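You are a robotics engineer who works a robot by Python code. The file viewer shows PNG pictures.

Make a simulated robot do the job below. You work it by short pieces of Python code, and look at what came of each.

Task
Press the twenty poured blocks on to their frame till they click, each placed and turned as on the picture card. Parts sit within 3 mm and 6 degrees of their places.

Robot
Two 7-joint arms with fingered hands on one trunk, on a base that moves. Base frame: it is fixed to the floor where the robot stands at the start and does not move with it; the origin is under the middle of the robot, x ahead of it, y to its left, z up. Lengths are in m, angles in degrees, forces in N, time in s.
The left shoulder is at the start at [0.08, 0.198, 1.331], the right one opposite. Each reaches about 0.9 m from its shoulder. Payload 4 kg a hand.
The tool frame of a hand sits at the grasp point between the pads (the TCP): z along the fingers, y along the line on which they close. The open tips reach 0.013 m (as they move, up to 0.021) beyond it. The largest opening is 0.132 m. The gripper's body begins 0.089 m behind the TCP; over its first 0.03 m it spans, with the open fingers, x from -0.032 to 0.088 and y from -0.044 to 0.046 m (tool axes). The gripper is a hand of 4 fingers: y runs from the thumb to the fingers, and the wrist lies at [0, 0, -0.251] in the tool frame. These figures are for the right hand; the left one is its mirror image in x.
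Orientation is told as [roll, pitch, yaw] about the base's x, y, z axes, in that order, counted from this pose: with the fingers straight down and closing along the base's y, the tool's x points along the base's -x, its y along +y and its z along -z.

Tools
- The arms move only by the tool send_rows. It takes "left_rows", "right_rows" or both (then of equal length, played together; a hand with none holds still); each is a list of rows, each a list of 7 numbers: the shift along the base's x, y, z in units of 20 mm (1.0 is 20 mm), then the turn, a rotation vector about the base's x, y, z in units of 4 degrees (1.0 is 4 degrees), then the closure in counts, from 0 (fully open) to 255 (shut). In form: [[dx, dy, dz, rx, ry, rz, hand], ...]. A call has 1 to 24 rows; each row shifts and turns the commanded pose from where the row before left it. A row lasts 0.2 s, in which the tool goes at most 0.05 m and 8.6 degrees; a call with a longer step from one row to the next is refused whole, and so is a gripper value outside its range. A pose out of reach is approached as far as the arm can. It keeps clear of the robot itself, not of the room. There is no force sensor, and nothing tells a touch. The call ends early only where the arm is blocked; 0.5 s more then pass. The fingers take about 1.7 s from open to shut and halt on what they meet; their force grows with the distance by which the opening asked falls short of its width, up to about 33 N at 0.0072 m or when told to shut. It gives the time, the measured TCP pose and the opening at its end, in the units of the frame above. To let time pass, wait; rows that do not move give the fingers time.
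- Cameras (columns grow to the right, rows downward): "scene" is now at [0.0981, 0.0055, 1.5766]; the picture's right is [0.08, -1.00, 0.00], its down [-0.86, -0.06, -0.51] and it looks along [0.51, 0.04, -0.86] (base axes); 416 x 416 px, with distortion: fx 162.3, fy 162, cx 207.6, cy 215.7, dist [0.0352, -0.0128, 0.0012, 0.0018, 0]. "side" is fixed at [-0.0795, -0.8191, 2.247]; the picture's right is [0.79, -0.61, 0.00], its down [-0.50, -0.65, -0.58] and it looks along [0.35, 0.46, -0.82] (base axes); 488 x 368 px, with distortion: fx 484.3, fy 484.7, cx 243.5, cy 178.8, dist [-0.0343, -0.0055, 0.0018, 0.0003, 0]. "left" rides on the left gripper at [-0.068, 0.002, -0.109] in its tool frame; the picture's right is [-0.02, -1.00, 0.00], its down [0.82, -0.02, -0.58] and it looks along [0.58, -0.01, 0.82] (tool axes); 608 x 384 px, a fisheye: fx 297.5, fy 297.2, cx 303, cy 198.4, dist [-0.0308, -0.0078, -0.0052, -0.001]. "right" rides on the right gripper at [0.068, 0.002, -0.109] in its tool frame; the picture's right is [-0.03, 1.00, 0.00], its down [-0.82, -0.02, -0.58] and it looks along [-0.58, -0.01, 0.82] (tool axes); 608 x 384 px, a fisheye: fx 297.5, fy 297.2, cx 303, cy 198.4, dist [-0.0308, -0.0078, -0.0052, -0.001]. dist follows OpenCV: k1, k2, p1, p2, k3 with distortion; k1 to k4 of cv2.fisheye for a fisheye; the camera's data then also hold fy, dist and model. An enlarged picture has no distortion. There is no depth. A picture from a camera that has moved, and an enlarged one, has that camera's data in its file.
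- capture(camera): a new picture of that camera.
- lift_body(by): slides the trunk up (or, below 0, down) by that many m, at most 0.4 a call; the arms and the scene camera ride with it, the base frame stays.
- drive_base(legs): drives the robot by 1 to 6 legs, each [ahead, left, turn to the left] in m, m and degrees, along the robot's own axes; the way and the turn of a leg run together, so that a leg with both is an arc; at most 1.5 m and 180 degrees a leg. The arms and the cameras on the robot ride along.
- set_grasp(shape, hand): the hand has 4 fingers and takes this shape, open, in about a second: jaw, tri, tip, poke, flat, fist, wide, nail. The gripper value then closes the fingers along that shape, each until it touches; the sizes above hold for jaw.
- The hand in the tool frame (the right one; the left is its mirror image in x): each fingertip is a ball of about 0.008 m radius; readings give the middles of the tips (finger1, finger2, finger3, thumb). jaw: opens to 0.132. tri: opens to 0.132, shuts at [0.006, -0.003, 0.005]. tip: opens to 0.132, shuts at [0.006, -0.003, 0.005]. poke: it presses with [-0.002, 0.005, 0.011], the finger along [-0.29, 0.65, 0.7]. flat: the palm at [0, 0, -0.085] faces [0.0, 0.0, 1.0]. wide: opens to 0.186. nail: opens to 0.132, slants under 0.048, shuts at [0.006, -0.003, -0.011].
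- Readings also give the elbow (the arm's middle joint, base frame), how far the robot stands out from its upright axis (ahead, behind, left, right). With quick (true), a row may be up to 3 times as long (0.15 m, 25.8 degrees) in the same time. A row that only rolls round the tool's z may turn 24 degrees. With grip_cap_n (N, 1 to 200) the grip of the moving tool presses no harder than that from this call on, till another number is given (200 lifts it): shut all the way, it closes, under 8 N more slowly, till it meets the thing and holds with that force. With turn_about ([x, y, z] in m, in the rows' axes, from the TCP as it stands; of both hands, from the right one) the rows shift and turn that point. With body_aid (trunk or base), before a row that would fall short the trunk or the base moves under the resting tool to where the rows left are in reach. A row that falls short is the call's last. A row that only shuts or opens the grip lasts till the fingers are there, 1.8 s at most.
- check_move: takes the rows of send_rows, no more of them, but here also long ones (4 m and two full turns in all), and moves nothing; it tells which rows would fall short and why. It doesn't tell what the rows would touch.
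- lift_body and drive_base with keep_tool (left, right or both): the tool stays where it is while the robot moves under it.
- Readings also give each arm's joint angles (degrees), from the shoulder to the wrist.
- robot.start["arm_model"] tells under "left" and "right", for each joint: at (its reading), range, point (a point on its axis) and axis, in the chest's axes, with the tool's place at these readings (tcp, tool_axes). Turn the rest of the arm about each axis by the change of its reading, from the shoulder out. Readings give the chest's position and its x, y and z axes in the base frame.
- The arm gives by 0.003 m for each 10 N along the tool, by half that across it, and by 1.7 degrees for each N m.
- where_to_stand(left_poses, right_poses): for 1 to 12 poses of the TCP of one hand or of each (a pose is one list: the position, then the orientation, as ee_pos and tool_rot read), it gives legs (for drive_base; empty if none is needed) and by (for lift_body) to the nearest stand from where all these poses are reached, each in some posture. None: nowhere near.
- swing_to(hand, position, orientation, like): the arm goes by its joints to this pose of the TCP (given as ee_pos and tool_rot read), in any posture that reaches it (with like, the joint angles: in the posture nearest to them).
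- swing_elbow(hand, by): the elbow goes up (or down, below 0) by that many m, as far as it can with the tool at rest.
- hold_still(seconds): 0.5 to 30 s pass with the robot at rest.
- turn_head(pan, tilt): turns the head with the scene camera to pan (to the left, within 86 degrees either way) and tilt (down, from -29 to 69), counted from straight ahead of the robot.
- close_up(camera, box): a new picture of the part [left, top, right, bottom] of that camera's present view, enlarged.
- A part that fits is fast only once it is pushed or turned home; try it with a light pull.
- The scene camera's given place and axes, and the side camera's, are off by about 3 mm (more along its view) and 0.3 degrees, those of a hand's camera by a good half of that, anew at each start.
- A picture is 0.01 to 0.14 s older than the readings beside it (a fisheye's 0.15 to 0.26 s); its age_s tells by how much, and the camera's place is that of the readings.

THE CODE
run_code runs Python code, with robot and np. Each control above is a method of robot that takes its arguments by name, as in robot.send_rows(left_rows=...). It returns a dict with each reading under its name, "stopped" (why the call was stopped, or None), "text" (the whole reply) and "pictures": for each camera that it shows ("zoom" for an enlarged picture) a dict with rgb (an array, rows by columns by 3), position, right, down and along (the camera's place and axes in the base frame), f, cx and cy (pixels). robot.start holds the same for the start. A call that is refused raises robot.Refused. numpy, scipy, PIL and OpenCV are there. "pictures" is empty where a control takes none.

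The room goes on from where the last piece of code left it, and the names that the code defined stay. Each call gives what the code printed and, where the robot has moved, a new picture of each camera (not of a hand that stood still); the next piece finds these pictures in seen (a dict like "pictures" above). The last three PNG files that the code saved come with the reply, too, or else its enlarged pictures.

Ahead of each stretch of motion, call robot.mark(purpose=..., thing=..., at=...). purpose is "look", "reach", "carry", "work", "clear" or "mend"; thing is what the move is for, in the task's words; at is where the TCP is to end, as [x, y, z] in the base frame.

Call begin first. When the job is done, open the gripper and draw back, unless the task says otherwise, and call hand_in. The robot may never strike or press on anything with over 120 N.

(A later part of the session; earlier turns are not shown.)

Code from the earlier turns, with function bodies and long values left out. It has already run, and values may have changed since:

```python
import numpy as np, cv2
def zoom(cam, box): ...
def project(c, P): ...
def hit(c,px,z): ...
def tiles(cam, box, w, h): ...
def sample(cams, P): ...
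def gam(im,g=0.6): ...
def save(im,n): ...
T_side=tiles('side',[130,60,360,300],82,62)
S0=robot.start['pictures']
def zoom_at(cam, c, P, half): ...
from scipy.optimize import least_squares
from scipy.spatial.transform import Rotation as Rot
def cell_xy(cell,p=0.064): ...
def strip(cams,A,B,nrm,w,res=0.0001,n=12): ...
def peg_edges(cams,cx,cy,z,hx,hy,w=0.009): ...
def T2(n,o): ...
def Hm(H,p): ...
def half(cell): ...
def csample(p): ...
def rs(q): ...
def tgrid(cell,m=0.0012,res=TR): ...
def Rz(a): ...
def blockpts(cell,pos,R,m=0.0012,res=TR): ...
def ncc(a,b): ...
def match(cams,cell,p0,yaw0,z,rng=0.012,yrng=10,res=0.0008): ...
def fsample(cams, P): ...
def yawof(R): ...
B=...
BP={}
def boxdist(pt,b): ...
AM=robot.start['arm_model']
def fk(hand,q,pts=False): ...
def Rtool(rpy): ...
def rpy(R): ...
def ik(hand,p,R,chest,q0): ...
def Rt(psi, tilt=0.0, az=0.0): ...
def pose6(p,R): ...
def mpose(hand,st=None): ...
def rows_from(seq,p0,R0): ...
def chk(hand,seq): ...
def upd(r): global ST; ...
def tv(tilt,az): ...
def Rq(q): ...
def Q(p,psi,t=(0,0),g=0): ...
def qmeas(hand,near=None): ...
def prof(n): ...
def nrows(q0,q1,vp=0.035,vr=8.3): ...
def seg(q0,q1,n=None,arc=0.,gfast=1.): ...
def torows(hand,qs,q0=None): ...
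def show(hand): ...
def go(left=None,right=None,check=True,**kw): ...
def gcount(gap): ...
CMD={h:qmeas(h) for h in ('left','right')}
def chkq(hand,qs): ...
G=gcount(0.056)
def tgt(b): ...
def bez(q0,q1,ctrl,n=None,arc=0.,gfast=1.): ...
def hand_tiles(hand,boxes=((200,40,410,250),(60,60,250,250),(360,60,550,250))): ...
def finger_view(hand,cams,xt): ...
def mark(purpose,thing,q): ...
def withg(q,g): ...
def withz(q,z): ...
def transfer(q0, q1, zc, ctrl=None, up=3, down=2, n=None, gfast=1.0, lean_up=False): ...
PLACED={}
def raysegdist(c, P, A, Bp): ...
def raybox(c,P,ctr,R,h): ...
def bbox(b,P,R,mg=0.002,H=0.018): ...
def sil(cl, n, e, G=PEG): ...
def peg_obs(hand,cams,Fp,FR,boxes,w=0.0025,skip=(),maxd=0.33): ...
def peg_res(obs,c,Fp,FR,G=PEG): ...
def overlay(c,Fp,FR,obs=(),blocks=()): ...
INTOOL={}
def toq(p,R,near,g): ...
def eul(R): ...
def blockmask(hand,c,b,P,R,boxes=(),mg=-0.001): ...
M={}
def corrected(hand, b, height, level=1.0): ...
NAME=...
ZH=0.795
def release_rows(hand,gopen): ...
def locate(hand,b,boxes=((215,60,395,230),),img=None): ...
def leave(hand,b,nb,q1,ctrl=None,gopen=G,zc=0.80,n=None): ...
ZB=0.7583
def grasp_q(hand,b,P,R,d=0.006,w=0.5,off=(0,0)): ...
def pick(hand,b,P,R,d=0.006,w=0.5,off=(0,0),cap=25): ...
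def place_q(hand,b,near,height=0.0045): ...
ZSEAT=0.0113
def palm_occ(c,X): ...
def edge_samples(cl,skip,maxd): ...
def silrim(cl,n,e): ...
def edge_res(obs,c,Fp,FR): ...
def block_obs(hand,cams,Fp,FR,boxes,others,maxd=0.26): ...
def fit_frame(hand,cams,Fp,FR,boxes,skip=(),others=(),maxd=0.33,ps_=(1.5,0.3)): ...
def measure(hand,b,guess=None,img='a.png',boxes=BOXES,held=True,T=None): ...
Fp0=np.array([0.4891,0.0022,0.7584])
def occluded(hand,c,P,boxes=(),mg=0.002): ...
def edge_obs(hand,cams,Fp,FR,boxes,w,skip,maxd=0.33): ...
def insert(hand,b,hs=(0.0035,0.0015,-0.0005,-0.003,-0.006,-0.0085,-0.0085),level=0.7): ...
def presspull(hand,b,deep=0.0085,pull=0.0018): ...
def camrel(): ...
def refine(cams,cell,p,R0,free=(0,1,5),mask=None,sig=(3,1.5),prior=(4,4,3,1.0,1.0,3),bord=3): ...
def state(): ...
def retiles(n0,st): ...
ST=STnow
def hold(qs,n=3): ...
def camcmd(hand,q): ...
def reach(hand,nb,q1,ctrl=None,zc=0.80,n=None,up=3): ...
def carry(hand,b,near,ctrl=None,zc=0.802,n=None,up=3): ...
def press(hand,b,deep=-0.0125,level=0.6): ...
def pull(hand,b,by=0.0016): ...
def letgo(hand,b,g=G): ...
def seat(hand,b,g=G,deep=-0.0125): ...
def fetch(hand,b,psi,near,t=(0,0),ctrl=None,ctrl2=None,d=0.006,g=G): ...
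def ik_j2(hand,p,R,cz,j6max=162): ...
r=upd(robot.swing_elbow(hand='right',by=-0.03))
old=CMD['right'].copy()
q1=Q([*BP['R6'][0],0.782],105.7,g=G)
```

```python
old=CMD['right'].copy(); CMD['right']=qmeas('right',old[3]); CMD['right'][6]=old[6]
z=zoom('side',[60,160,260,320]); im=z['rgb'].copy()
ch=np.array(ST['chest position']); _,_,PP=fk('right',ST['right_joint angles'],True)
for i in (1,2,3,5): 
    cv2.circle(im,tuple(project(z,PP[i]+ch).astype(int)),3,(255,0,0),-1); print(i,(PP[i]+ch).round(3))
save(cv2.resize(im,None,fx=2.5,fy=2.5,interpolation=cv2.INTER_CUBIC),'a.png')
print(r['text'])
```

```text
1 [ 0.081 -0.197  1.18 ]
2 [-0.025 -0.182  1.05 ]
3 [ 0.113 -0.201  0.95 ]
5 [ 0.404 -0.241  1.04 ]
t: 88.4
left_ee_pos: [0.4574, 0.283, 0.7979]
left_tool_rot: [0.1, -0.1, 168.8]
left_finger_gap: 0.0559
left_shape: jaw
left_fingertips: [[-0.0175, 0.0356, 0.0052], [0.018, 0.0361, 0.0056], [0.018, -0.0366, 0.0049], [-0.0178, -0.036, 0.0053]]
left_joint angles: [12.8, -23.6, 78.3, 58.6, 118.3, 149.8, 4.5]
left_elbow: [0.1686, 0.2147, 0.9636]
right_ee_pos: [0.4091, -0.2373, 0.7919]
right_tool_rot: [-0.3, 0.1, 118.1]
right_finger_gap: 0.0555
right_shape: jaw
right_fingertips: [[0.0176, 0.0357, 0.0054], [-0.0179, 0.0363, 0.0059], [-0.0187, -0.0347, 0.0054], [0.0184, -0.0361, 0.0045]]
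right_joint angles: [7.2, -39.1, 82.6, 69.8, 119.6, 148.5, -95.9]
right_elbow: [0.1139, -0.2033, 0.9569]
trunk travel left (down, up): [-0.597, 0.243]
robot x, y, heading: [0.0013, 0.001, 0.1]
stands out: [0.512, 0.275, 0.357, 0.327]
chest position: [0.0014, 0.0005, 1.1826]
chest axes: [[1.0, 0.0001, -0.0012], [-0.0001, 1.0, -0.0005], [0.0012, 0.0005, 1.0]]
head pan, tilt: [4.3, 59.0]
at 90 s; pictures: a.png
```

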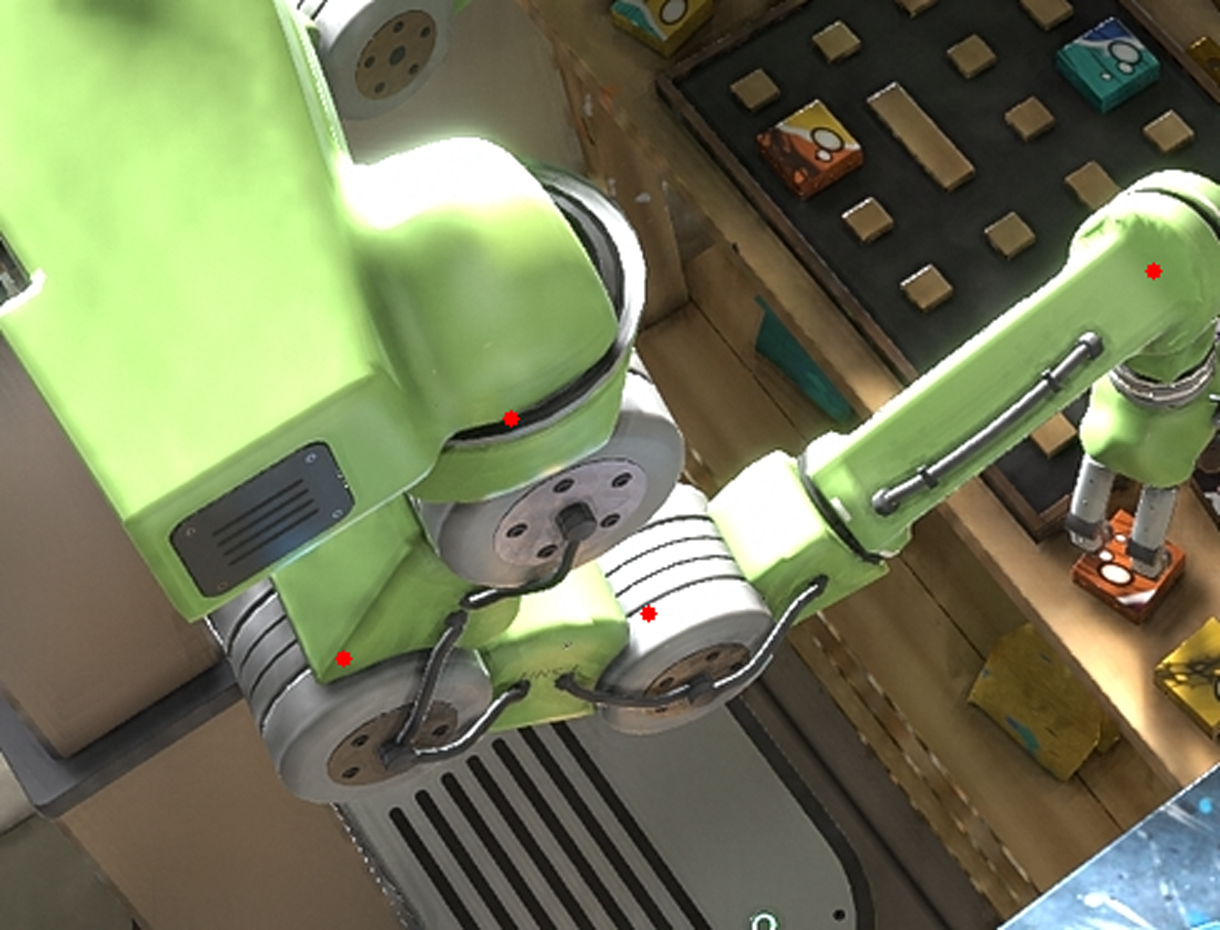

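```python
c=S0['left']
for px in ((285,335),(262,320),(300,350),(290,230),(400,205)): print(px,hit(c,px,0.0).round(2),hit(c,px,0.4).round(2))
im=cv2.resize(gam(c['rgb'][150:384,200:460],0.5),None,fx=3,fy=3,interpolation=cv2.INTER_CUBIC)
z=zoom('side',[0,150,240,368]); im2=cv2.resize(gam(z['rgb'],0.6),None,fx=1.8,fy=1.8)
for p in ((-0.275,-0.25,0),(-0.335,-0.25,0),(-0.335,0,0),(0.225,-0.1,0.25)): cv2.circle(im2,tuple((project(z,np.array(p))*1.8).astype(int)),4,(255,0,0),-1)
H=max(im.shape[0],im2.shape[0]); pad=lambda a:np.vstack([a,np.zeros((H-a.shape[0],a.shape[1],3),np.uint8)])
save(np.hstack([pad(im),pad(im2)]),'a.png')
```

```text
(285, 335) [-1.61  0.24  0.  ] [-0.87  0.21  0.4 ]
(262, 320) [-1.39  0.4   0.  ] [-0.73  0.31  0.4 ]
(300, 350) [-1.88  0.12  0.  ] [-1.04  0.13  0.4 ]
(290, 230) [-0.53  0.19  0.  ] [-0.19  0.18  0.4 ]
(400, 205) [-0.37 -0.33  0.  ] [-0.08 -0.15  0.4 ]
at 90 s; pictures: a.png
```

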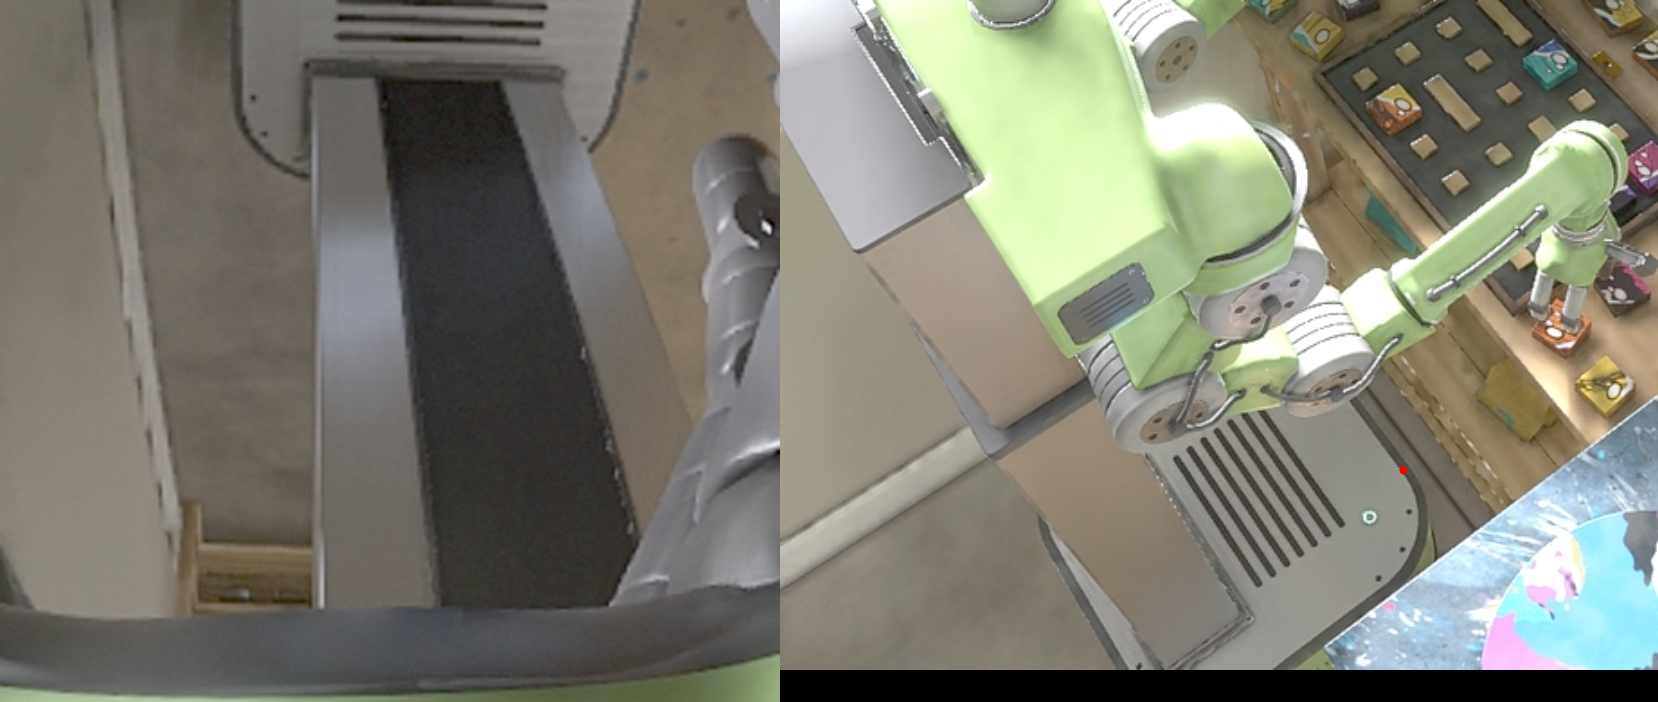

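```python
def resync():
    for h in ('left','right'):
        old=CMD[h].copy(); CMD[h]=qmeas(h,old[3]); CMD[h][6]=old[6]; show(h)
    print(ST['robot x, y, heading'])
robot.mark(purpose='reach',thing=NAME['R6'],at=[0.376,-0.253,0.787])
r=upd(robot.drive_base(legs=[[-0.06,0,0]])); resync()
q1=Q([*BP['R6'][0],0.787],105.7,g=G); go(right=hold(seg(CMD['right'],q1,n=4),2))
P,R,sc=locate('right','R6',img='a.png')
```

```text
left t=92.0 meas [0.3974 0.2822 0.7985] psi 168.8 | meas-cmd mm [0. 0. 0.] deg [0. 0. 0.] gap 55.9 tipz [5.2 5.6 4.9 5.3] j [13, -24, 79, 58, 118, 150, 4] chest z 1.1812
right t=92.0 meas [ 0.3454 -0.2415  0.7891] psi 116.1 | meas-cmd mm [0. 0. 0.] deg [0. 0. 0.] gap 55.5 tipz [5.4 5.9 5.4 4.5] j [8, -40, 82, 72, 118, 150, -96] chest z 1.1812
[-0.0573, 0.0025, -0.1]
right t=93.3 meas [ 0.3759 -0.2521  0.789 ] psi 105.5 | meas-cmd mm [-0.1  1.2  2. ] deg [-0.2  0.1  0. ] gap 55.5 tipz [5.4 5.9 5.4 4.5] j [9, -30, 77, 66, 117, 152, -88] chest z 1.1802
R6 at [ 0.3763 -0.2512  0.7587] d [0.3 2.2] yaw 15.1 (15.7) sc 0.959
at 93 s; pictures: scene, right, left, side, a.png
```

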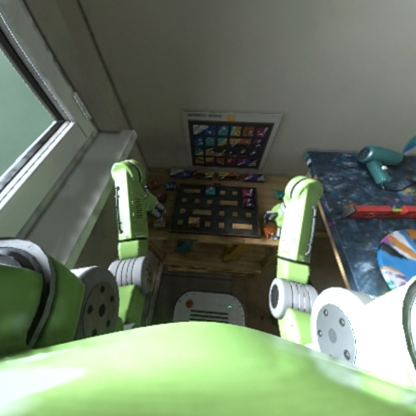

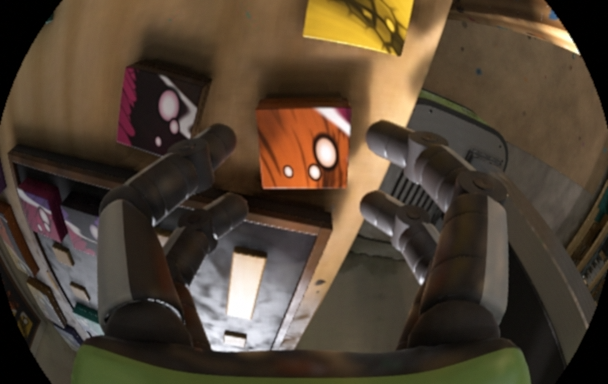

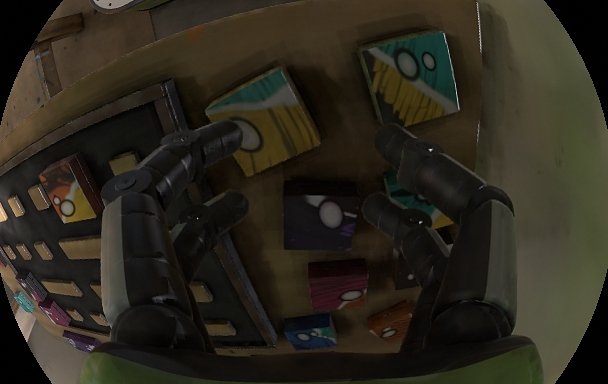

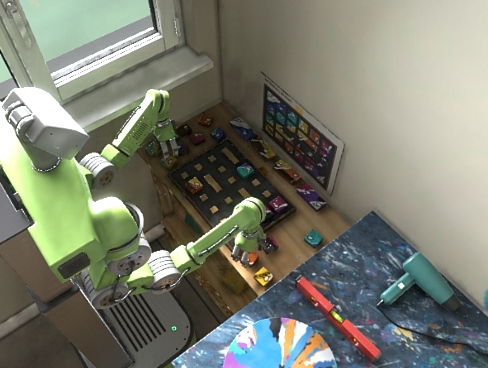

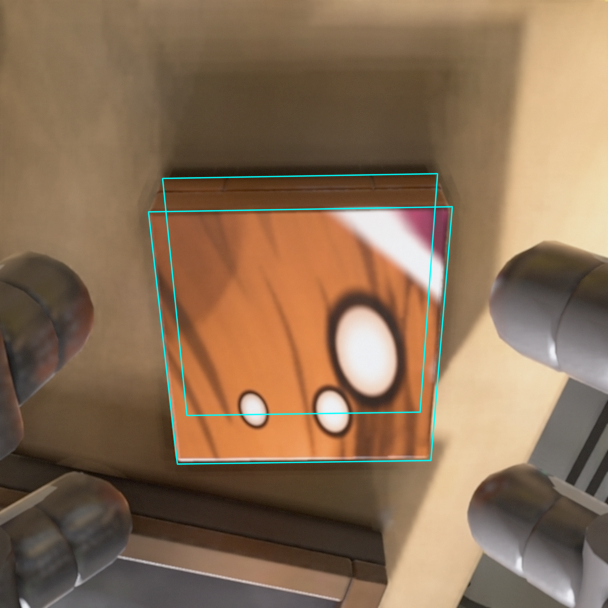

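```python
CAMD={'right':np.array([0.068,0.002,-0.109]),'left':np.array([-0.068,0.002,-0.109])}
BIAS={'right':np.array([-0.0003,0.0003,0.0006]),'left':np.array([0,0.0003,0.0])}
def in_tool(hand,c,P):
    p,Rh=mpose(hand); return CAMD[hand]+Rh.T@(P-c['position'])-BIAS[hand]
def pick(hand,b,P,R,d=0.006,off=(0,0),cap=25,n=5,gpre=None):
    q=CMD[hand].copy(); Pc=q[:3]+Rq(q)@in_tool(hand,M['T'][0],P)
    p,Rh=mpose(hand); m=qmeas(hand,q[3]); yw=yawof(R)+(q[3]-m[3]); dy=(yw-BP[b][1]+180)%360-180
    print('   block in command coordinates',Pc.round(4),'dyaw %.1f'%dy); assert abs(Pc[2]-ZB)<0.005
    Pc[2]=0.75*Pc[2]+0.25*ZB
    qg=q.copy(); qg[3]+=dy; qg[:3]=Pc+[off[0],off[1],-d]-Rq(qg)[:,2]*0.005
    if gpre is not None: qg[6]=gpre
    mark('reach',NAME[b],qg)
    go(**{hand:seg(q,qg,n=n)+[qg,withg(qg,255)]},grip_cap_n=cap)
    Rh=Rq(qg); INTOOL[b]=(Rh.T@(Pc-qg[:3]),Rh.T@Rz(yw)); OFF[hand]=Pc-np.array([*BP[b][0],ZB])
    wd=0.048 if B[b][0][2]==1 else 0.112
    assert wd-0.008<ST[hand+'_finger_gap']<wd+0.002,'grip width'
OFF={}
def carry(hand,b,near,ctrl=None,zc=0.802,n=None,up=3,useoff=1.0):
    q1=place_q(hand,b,near); q1[:3]+=useoff*OFF[hand]*[0.6,0.6,1]; mark('carry',NAME[b],q1)
    go(**{hand:hold(transfer(CMD[hand].copy(),q1,zc,ctrl=ctrl,n=n,up=up),2)})
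    measure(hand,b); print('   in tool',(in_tool(hand,M['T'][0],M['P'])*1000).round(1)); return M
pick('right','R6',P,R,n=4)
m=carry('right','R6',90,zc=0.795)
```

```text
block in command coordinates [ 0.3749 -0.253   0.7566] dyaw -0.4
right t=95.6 meas [ 0.3745 -0.2509  0.7553] psi 105.6 | meas-cmd mm [-0.4  2.1 -0.7] deg [ 0.3  0.  -0. ] gap 42.4 tipz [5.  5.1 4.7 5.1] j [9, -28, 69, 70, 122, 146, -83] chest z 1.1802
right t=99.1 meas [0.3924 0.0343 0.7791] psi 90.0 | meas-cmd mm [-0.  -0.1  0.5] deg [ 0.  -0.  -0.1] gap 41.9 tipz [5.  5.1 4.7 5.1] j [-32, -5, 57, 61, 120, 147, -28] chest z 1.1906
R6 sc 0.974 intool [ 0.9 -0.2 -0.9] | frame [0.4902 0.0026 0.7575] [ 0.1  -0.12 -0.06] {'blk': (16, 0.09), 'peg': (105, 0.05), 'face': (43, 0.3), 'rim': (38, 0.26)}
   REL mm [-1.61 -1.55  4.71] deg [-0.73  0.05 -0.56]
   in tool [ 0.7  0.2 -1.7]
at 99 s; pictures: scene, right, side, a.png
```

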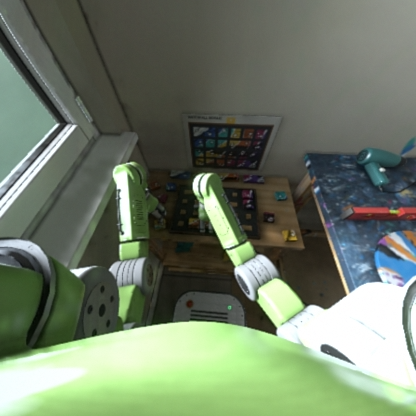

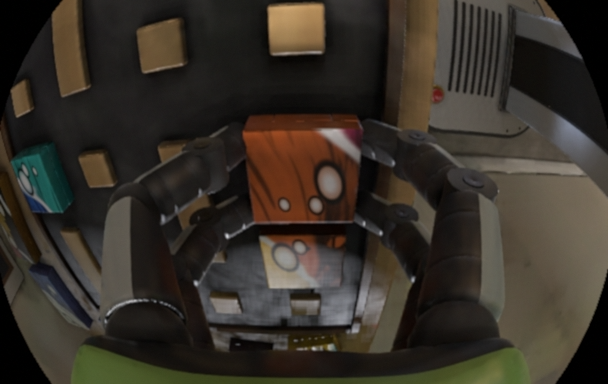

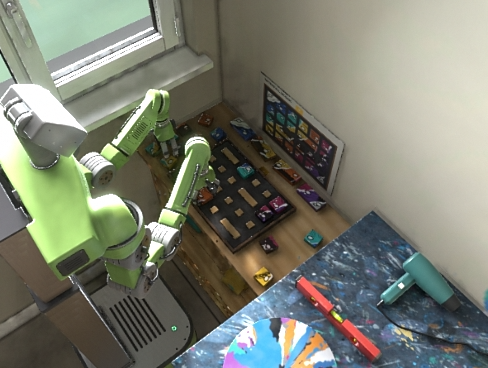

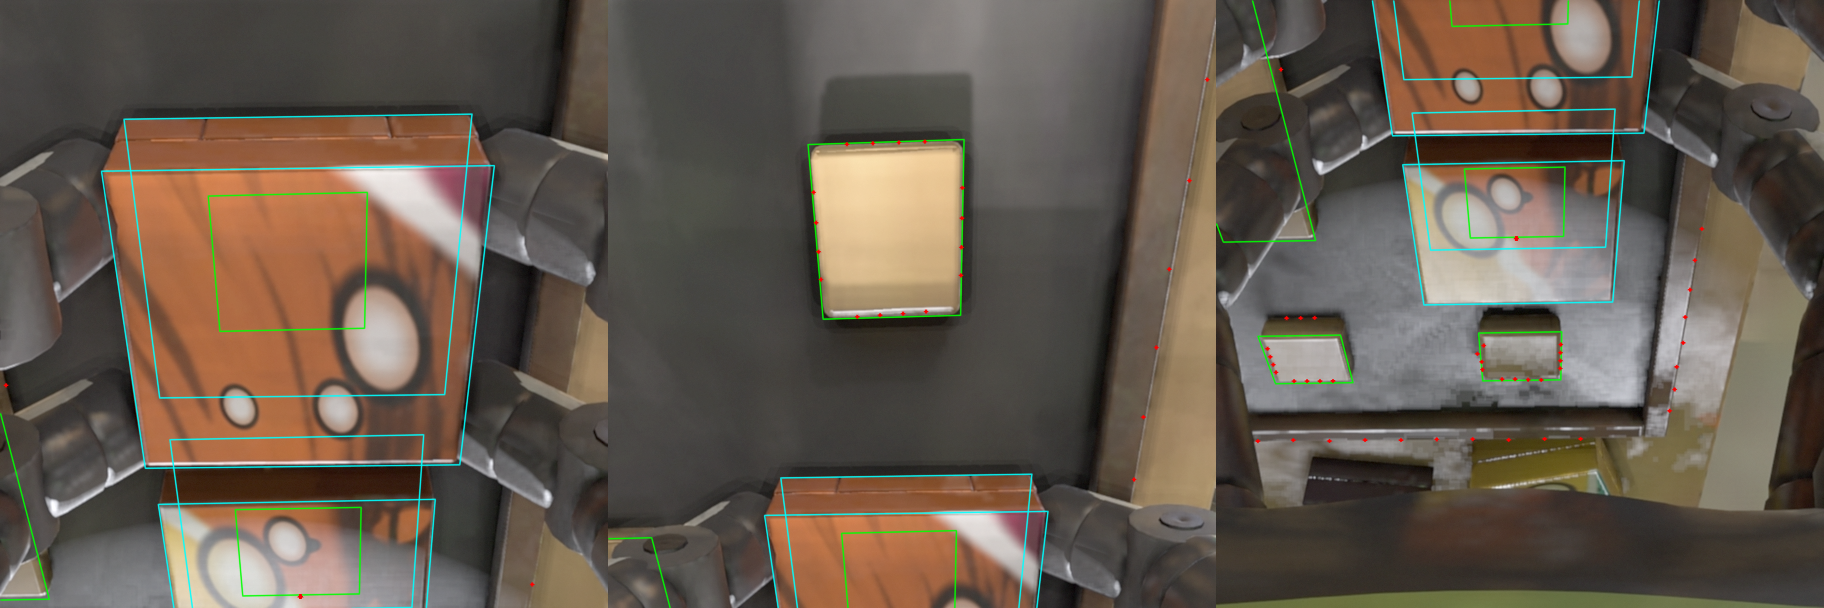

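```python
seat('right','R6')
def look_placed(hand,o,free=(1,2),T=None):
    T=T or M['T']; Fp,FR=M['Fp'],M['FR']; e=cell_xy(B[o][0]); P0=Fp+FR@np.r_[e,ZSEAT]; c=T[0]['position']
    mk=blockmask(hand,c,o,P0,FR,[bbox('R6',M['P'],M['R'])],mg=0.001)
    for fr in ((0,1),(0,1,2,5)):
        P,R,sc=refine(T,B[o][0],P0,FR,free=fr,mask=mk,sig=(3,1.5))
        print(o,fr,((FR.T@(P-Fp)-np.r_[e,0.018])*1000).round(2),round(sc,3),'view',((P-c)/abs((P-c)[2])).round(2))
look_placed('right','R5',T=[M['T'][2]]); look_placed('right','R3')
```

```text
right t=101.0 meas [0.393  0.0349 0.7672] psi 90.4 | meas-cmd mm [-1.1 -0.9  5.8] deg [-0.2  0.2 -0.1] gap 42.1 tipz [5.6 5.1 4.4 5.8] j [-32, -4, 53, 62, 123, 144, -26] chest z 1.1903
R6 sc 0.974 intool [-0.1 -0.9 -1.7] | frame [0.49   0.0025 0.7573] [ 0.03  0.2  -0.14] {'blk': (16, 0.15), 'peg': (87, 0.04), 'face': (41, 0.27), 'rim': (28, 0.25)}
   REL mm [-0.27  0.05 -6.7 ] deg [-0.58 -0.   -0.09]
right t=102.1 meas [0.392  0.0355 0.7666] psi 90.3 | meas-cmd mm [-2.1 -0.3 -1.3] deg [-0.3 -0.1  0.2] gap 42.1 tipz [5.6 5.1 4.4 5.8] j [-32, -4, 54, 61, 123, 145, -26] chest z 1.1898
R6 sc 0.974 intool [ 0.8 -1.8 -2.7] | frame [0.49   0.0023 0.7578] [ 0.02 -0.03 -0.15] {'blk': (16, 0.07), 'peg': (89, 0.04), 'face': (40, 0.3), 'rim': (29, 0.24)}
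   REL mm [-0.34 -0.13 -6.44] deg [-0.77  0.35 -0.09]
right t=104.1 meas [0.392  0.0367 0.7676] psi 90.4 | meas-cmd mm [-2.1  0.9 -0.3] deg [-0.2  0.1 -0.2] gap 55.2 tipz [5.2 5.5 5.2 4.7] j [-32, -4, 54, 62, 123, 145, -26] chest z 1.1899
R6 sc 0.974 intool [ 0.8 -1.4 -1.8] | frame [0.4895 0.0034 0.7577] [ 0.02  0.08 -0.21] {'blk': (16, 0.1), 'peg': (89, 0.04), 'face': (40, 0.28), 'rim': (36, 0.26)}
   REL mm [-0.34 -0.13 -6.45] deg [-0.76  0.28 -0.08]
== R6 pressed -6.70 pulled -6.44 free -6.45 spring 1.04
R5 (0, 1) [-0.06 -0.1  -6.7 ] 0.892 view [ 0.01  1.21 -1.  ]
R5 (0, 1, 2, 5) [-0.05 -0.24 -6.56] 0.892 view [ 0.01  1.21 -1.  ]
R3 (0, 1) [-0.43 -0.08 -6.7 ] 0.975 view [ 1.76  0.61 -1.  ]
R3 (0, 1, 2, 5) [ 0.82  0.28 -7.37] 0.977 view [ 1.76  0.61 -1.  ]
at 104 s; pictures: scene, right, side, a.png
```

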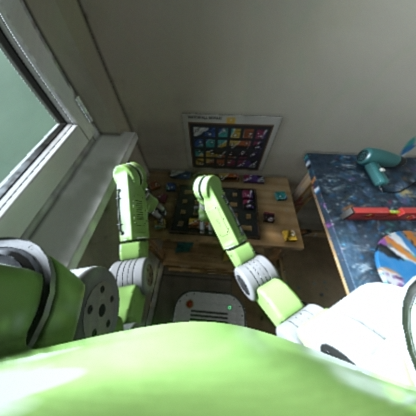

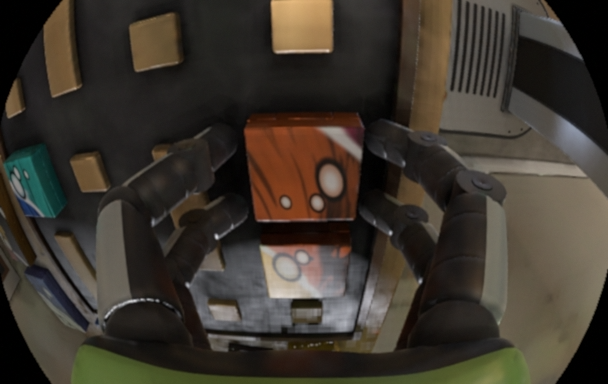

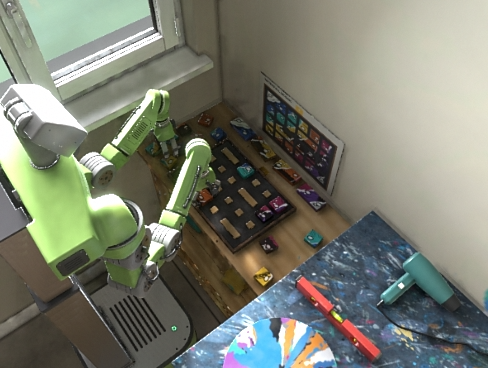

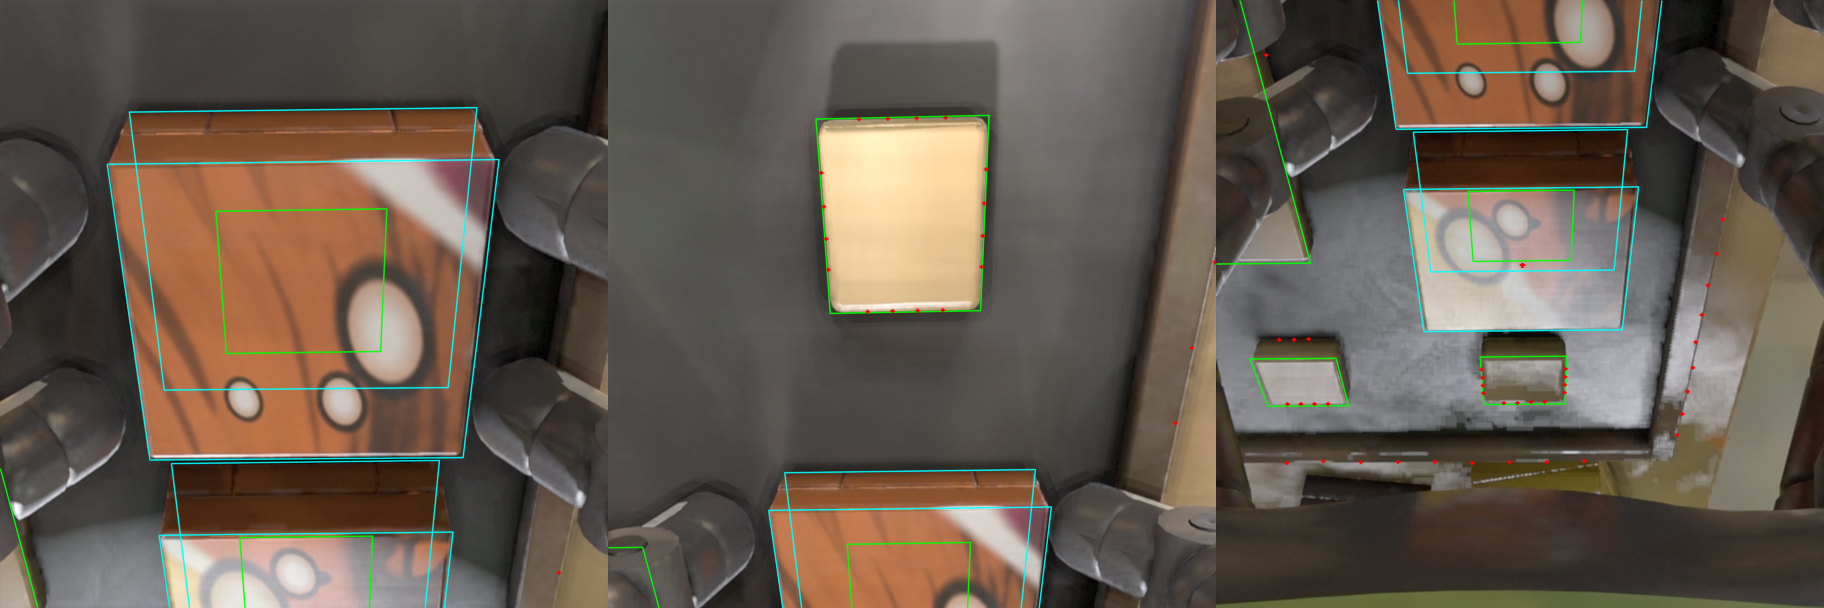

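```python
def calib(T,shift=(0,0,0)):
    c=T[0]['position']; Fp,FR=Fp0+shift,np.eye(3)
    for k in range(4):
        obs=peg_obs(None,T,Fp,FR,[],w=(0.005,0.003,0.002,0.002)[k],maxd=3,skip=[B[o][0] for o in PLACED] if T is not T_side else ())
        ps=lambda q:(Fp+q[:3]*1e-3,Rot.from_rotvec(np.radians(q[3:6])).as_matrix()@FR)
        s=least_squares(lambda q:np.r_[peg_res(obs,c,*ps(q))*np.linalg.norm(c-Fp)/0.15,(eul(ps(q)[1]))/0.3*0.3,(ps(q)[0]-Fp0)*1000/6*0.3],np.zeros(6),loss='soft_l1',f_scale=0.15); Fp,FR=ps(s.x)
    print(Fp.round(4),eul(FR).round(2),len(obs),np.median(abs(s.fun)).round(2)); return Fp,FR
def fixcam(c,Fp,FR):
    o=dict(c); o['position']=Fp0+FR.T@(c['position']-Fp)
    for a in ('right','down','along'): o[a]=FR.T@c[a]
    return o
KS=calib(T_side,(0.004,0.002,0))
Tsc=tiles('scene',[165,175,265,245],70,70); KC=calib(Tsc)
sc0=robot.capture(camera='scene')['pictures']['scene']
ims=[]
for cam,c0,K,hf in (('side',S0['side'],KS,34),('scene',sc0,KC,34)):
    z=fixcam(zoom_at(cam,c0,[0.64,0.38,1.0],hf),*K); im=gam(z['rgb'],0.7).copy(); im=cv2.resize(im,None,fx=2,fy=2,interpolation=cv2.INTER_CUBIC)
    for (y,zz,col) in ((0.371,0.978,(255,0,0)),(0.371,1.011,(0,0,255)),(0.428,1.011,(0,160,0))):
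        X=np.array([[x,y,zz] for x in np.arange(0.56,0.70,0.02)])
        for uv in project(z,X)*2+0.5: cv2.circle(im,tuple(uv.round().astype(int)),2,col,-1)
    pad=np.zeros((832,976,3),np.uint8); pad[:im.shape[0],:im.shape[1]]=im; ims.append(pad); M['sill'+cam]=z
save(np.hstack(ims),'a.png')
```

```text
[0.4923 0.0024 0.764 ] [ 0.07 -0.16  0.19] 338 0.12
[ 4.880e-01 -3.000e-04  7.612e-01] [-0.07  0.05 -0.13] 181 0.21
at 104 s; pictures: a.png
```

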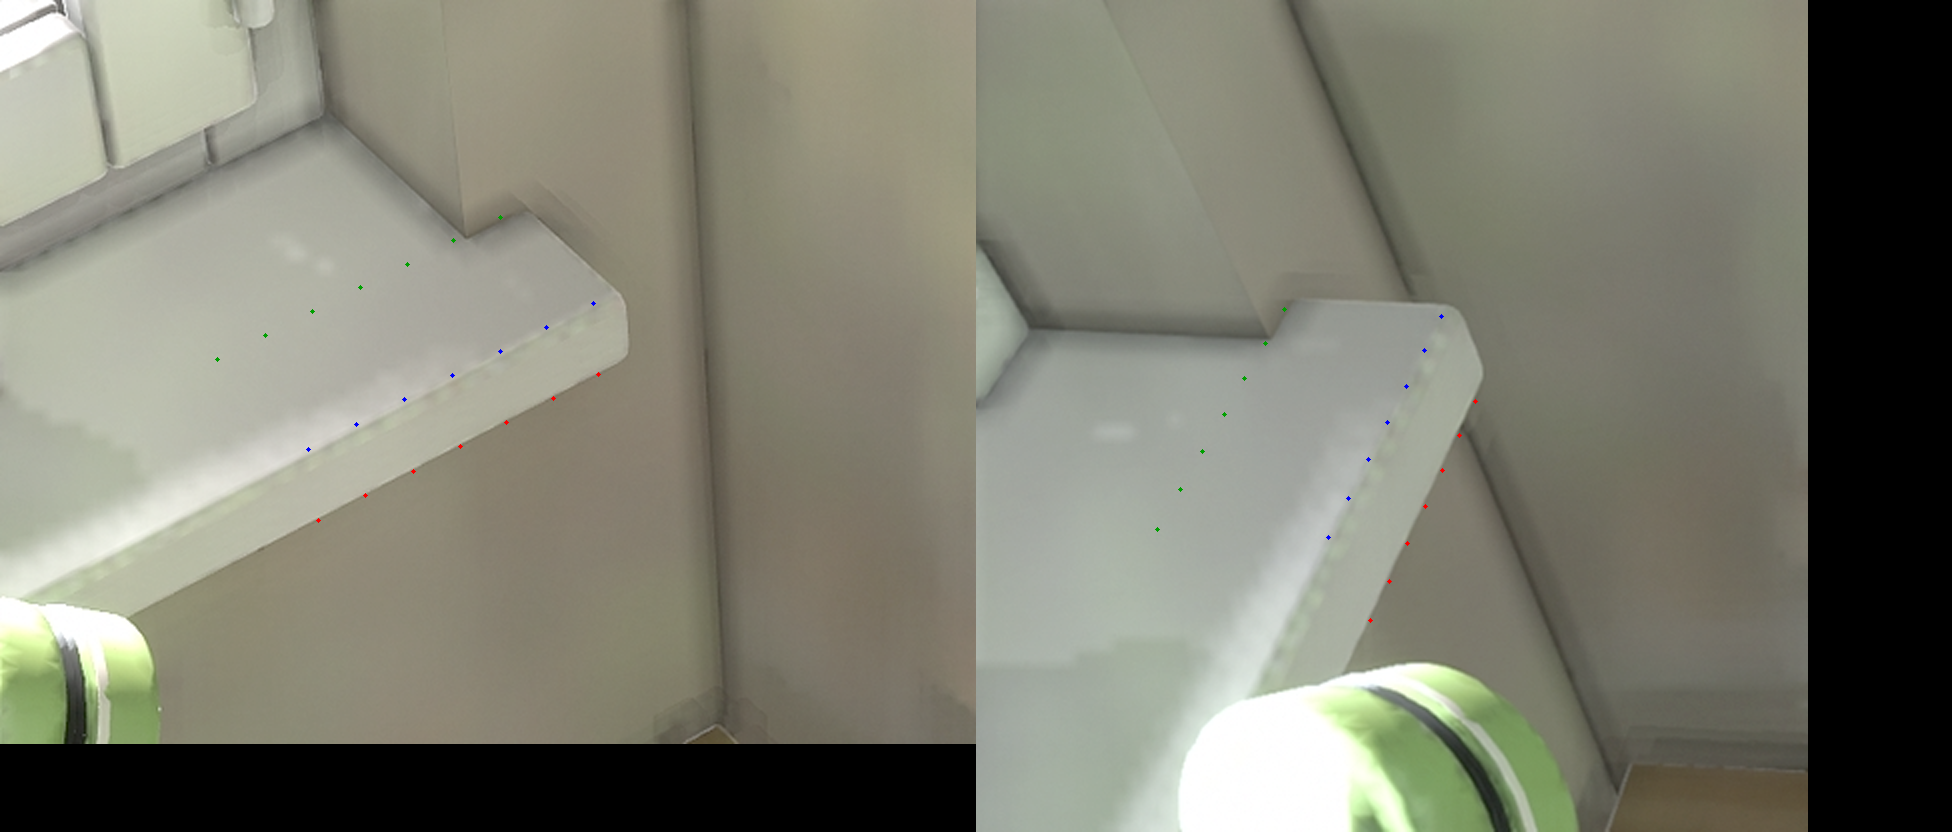

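```python
a,b_=M['sillside'],M['sillscene']
f=lambda u,v,o=0:[(u-o-0.5)/2,(v-0.5)/2]
T2('reveal',[(a,f(466,237)),(b_,f(1270,338,976))]); T2('back corner',[(a,f(527,209)),(b_,f(1296,300,976))])
T2('front top',[(a,f(622,294)),(b_,f(1456,308,976))]); T2('front low',[(a,f(628,352)),(b_,f(1483,374,976))])
T2('table corner',[(a,f(718,726)),(b_,f(1632,764,976))])
qr=Q([*BP['R1'][0],ZH],-80.3,g=G); pr=transfer(CMD['right'].copy(),qr,0.80,down=1)
print(len(pr),chkq('right',pr[::2]+[qr,withz(qr,0.757)]))
ql=Q([*BP['L8'][0],ZH],196.8,g=G)
r=robot.check_move(right_rows=torows('right',[withz(CMD['right'],0.8),qr,qr,qr,qr,qr]),left_rows=torows('left',[CMD['left'],ql,withz(ql,0.757),withz(ql,0.8),Q([*tgt('L8'),0.8],90,g=G),Q([*tgt('L8'),0.76],90,g=G)])); print(r['text'][:300])
```

```text
reveal [0.6657 0.4289 1.0091] [0.0001 0.0001]
back corner [0.6932 0.4306 1.0061] [0. 0.]
front top [0.6932 0.372  1.0064] [0.0007 0.0007]
front low [0.6937 0.3718 0.9799] [0.0004 0.0004]
table corner [0.7441 0.4022 0.7358] [0.0005 0.0005]
26 every row is in reach
every row is in reach
left fingertips at the last pose, as now bent (base frame): [[0.548, -0.011, 0.755], [0.548, -0.047, 0.755], [0.62, -0.047, 0.755], [0.62, -0.011, 0.755]]
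right fingertips at the last pose, as now bent (base frame): [[0.628, -0.31, 0.791], [0.634, -0.345, 0.791], [0.565, -0.357
at 104 s; pictures: scene, side
```

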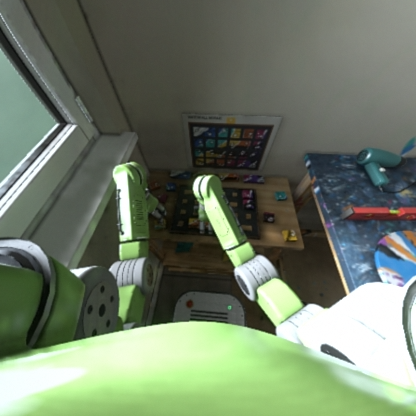

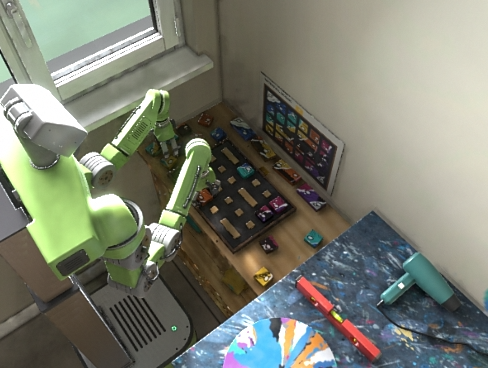

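```python
ql=Q([*BP['L8'][0],0.79],196.8,g=G); pl=seg(CMD['left'],ql,n=8)
mark('reach',NAME['L8'],ql)
go(left=[CMD['left']]*(len(pr)-8)+pl+[ql]*2,right=pr)
P,R,sc=locate('left','L8',img='b.png'); assert sc>0.85
print((in_tool('left',M['T'][0],P)*1000).round(1))
```

```text
left t=111.1 meas [0.3822 0.26   0.7902] psi 197.0 | meas-cmd mm [-0.6 -0.7  0.2] deg [ 0.2 -0.1  0.1] gap 55.9 tipz [5.2 5.6 4.9 5.3] j [10, -27, 74, 67, 117, 151, 34] chest z 1.1884
right t=111.1 meas [ 0.597  -0.3342  0.7956] psi -80.2 | meas-cmd mm [-0.3 -0.7  0.6] deg [0.1 0.1 0.2] gap 55.8 tipz [4.7 5.1 5.2 5.7] j [13, 50, 6, 48, 133, 130, 110] chest z 1.1884
L8 at [0.3826 0.2625 0.7599] d [-0.2  1.9] yaw 106.2 (106.8) sc 0.961
[ 0.8 -1.9 31.6]
at 111 s; pictures: scene, right, left, side, b.png
```

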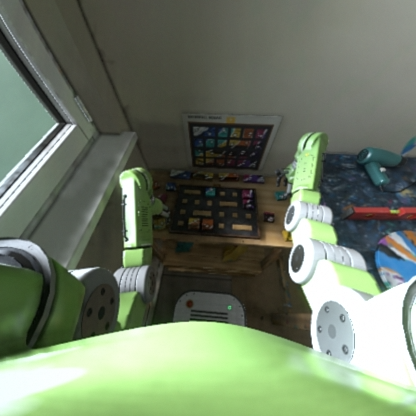

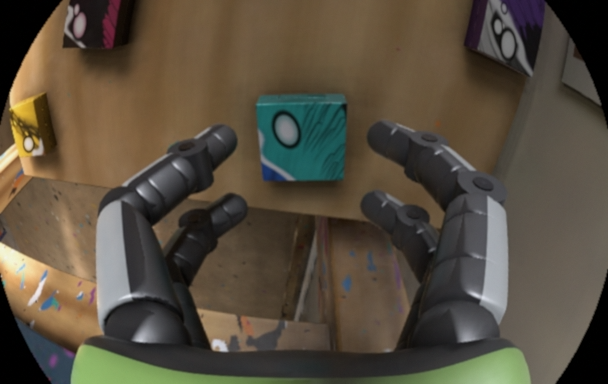

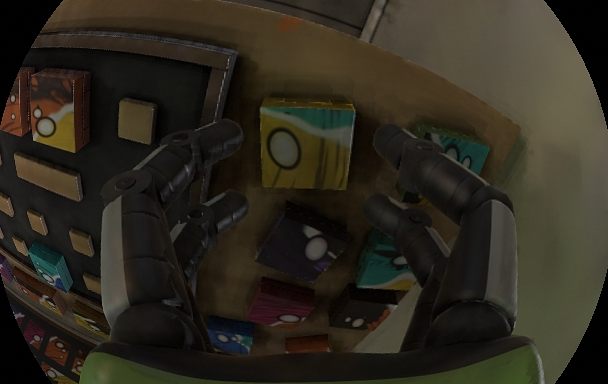

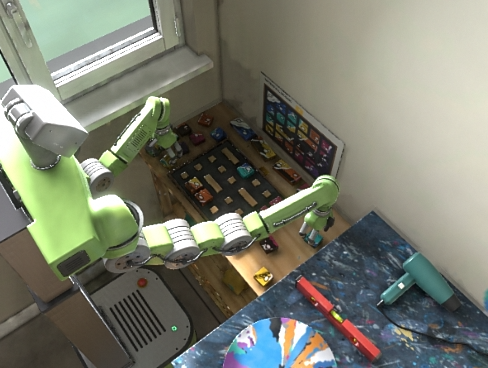

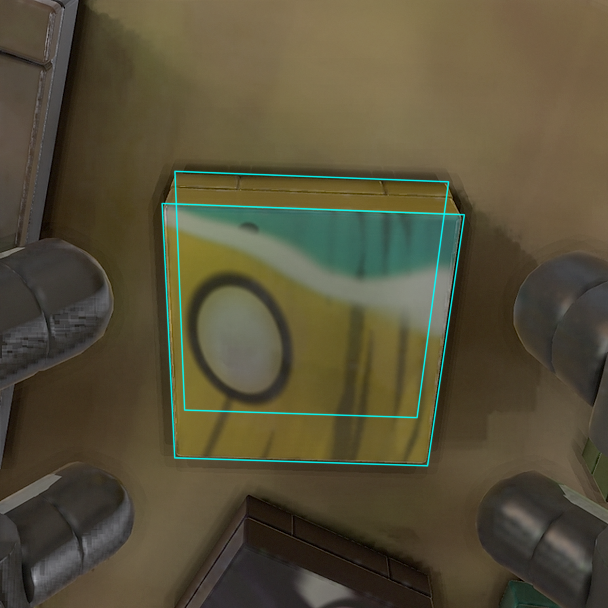

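```python
BIAS['left']=np.array([0.0003,-0.0014,0.0006])
def centre(b): INTOOL[b][0][1]=0
pick('left','L8',P,R,d=0.0045,off=(-0.0004,0.0014),n=4); centre('L8')
m=carry('left','L8',90)
```

```text
block in command coordinates [0.3832 0.261  0.759 ] dyaw -0.9
left t=113.5 meas [0.3823 0.263  0.7585] psi 196.3 | meas-cmd mm [-0.5  0.6 -0.8] deg [ 0.4 -0.2  0.3] gap 43.0 tipz [4.8 4.2 4.8 4.8] j [10, -24, 66, 70, 122, 145, 38] chest z 1.1884
left t=118.5 meas [ 0.5862 -0.0302  0.7826] psi 90.3 | meas-cmd mm [ 0.8 -0.6  0.7] deg [0.3 0.3 0. ] gap 42.6 tipz [4.8 4.2 4.8 4.8] j [-22, 51, 21, 18, 144, 110, -13] chest z 1.1923
L8 sc 0.984 intool [0.1 0.2 0.9] | frame [0.4881 0.0017 0.759 ] [-0.04  0.01 -0.05] {'blk': (32, 0.08), 'peg': (77, 0.02), 'face': (46, 0.47), 'rim': (31, 0.13)}
   REL mm [1.9  0.03 4.69] deg [-0.1   0.1   0.54]
   in tool [-0.3  0.3  0. ]
at 119 s; pictures: scene, left, side, a.png
```

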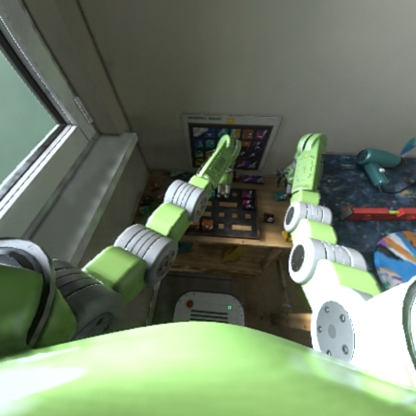

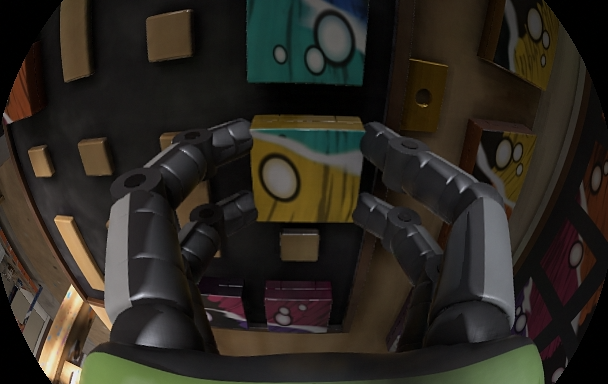

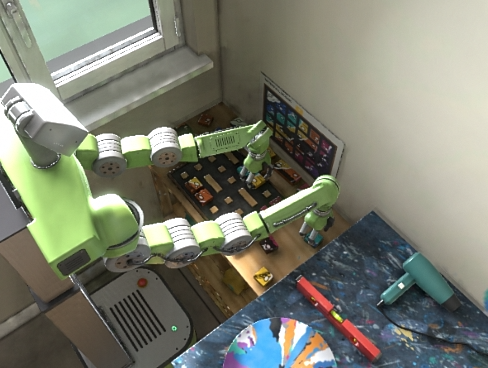

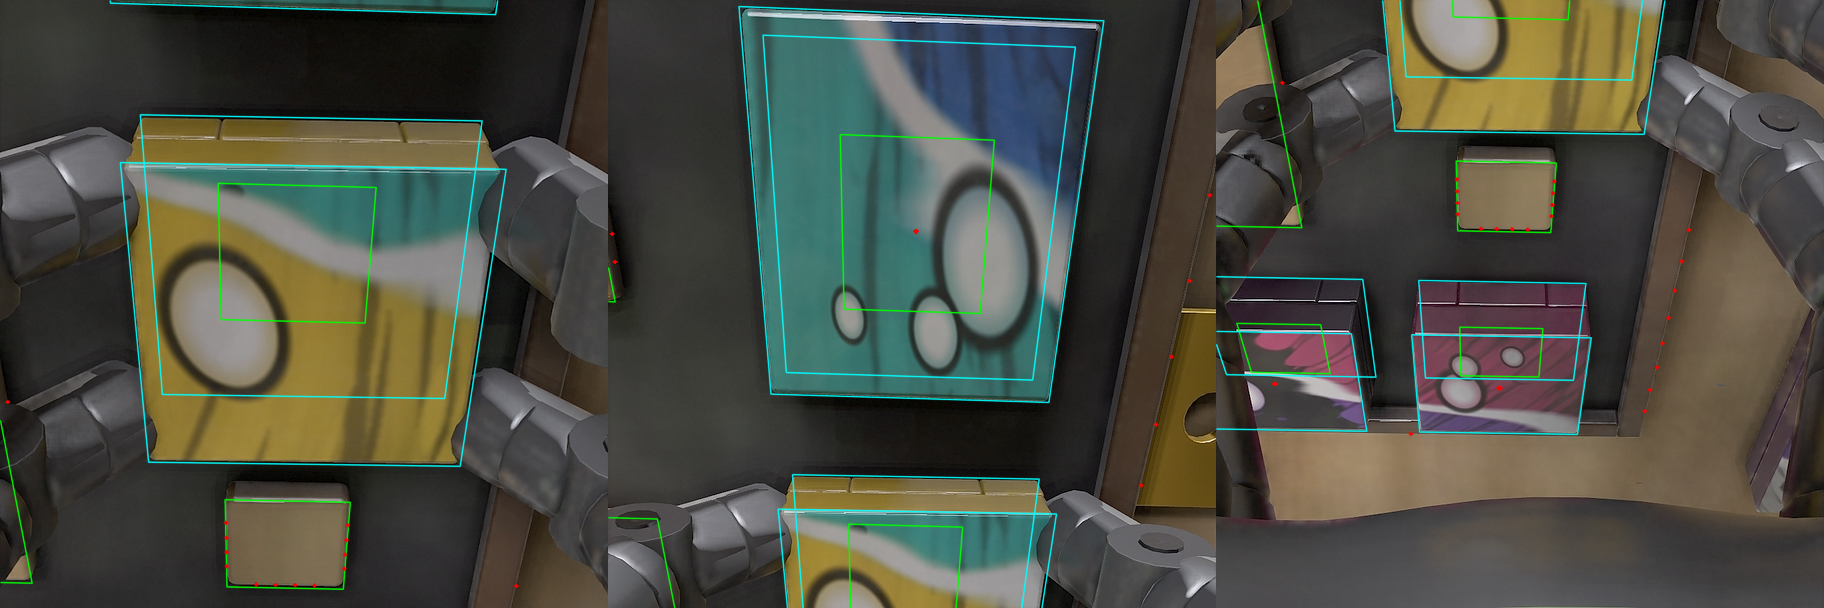

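```python
seat('left','L8')
def wrist(q): return q[:3]+Rq(q)@[0,0,-0.251]
for tl in (8,9,10):
    q=Q([*BP['L7'][0],0.757],280.8,tv(tl,280.8)); print(tl,wrist(q).round(3))
```

```text
left t=120.6 meas [ 0.5835 -0.0304  0.7705] psi 89.7 | meas-cmd mm [ 0.1 -0.7  5.8] deg [ 0.3  0.2 -0. ] gap 43.2 tipz [4.8 4.2 4.2 4.3] j [-22, 51, 19, 19, 145, 108, -12] chest z 1.1922
L8 sc 0.984 intool [-0.8 -1.3 -0.1] | frame [0.4887 0.0021 0.759 ] [-0.18  0.09  0.02] {'blk': (32, 0.1), 'peg': (67, 0.03), 'face': (46, 0.32), 'rim': (28, 0.12)}
   REL mm [ 0.12  0.26 -6.37] deg [ 0.1  -0.05  0.05]
left t=121.7 meas [ 0.5843 -0.0301  0.77  ] psi 89.7 | meas-cmd mm [ 0.9 -0.4 -1.9] deg [0.3 0.3 0.1] gap 43.3 tipz [4.8 4.2 4.2 4.3] j [-22, 50, 20, 19, 145, 109, -13] chest z 1.1927
L8 sc 0.984 intool [-1.  -1.8 -1.4] | frame [0.49   0.0026 0.7599] [-0.08  0.13 -0.  ] {'blk': (32, 0.08), 'peg': (68, 0.02), 'face': (48, 0.32), 'rim': (28, 0.11)}
   REL mm [ 0.1   0.28 -6.33] deg [ 0.16 -0.01  0.  ]
left t=123.0 meas [ 0.5811 -0.0306  0.7713] psi 89.7 | meas-cmd mm [-2.3 -0.9 -0.6] deg [0.3 0.2 0.1] gap 56.1 tipz [4.6 4.9 5.2 5.1] j [-22, 50, 20, 19, 145, 109, -13] chest z 1.1927
L8 sc 0.985 intool [-2.1 -5.6  0.9] | frame [0.4905 0.0031 0.7588] [-0.14  0.17  0.06] {'blk': (32, 0.07), 'peg': (67, 0.03), 'face': (48, 0.32), 'rim': (29, 0.12)}
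   REL mm [ 0.11  0.32 -6.27] deg [0.2  0.01 0.  ]
== L8 pressed -6.37 pulled -6.33 free -6.27 spring 1.56
8 [0.376 0.312 1.006]
9 [0.376 0.308 1.005]
10 [0.377 0.304 1.004]
at 123 s; pictures: scene, left, side, a.png
```

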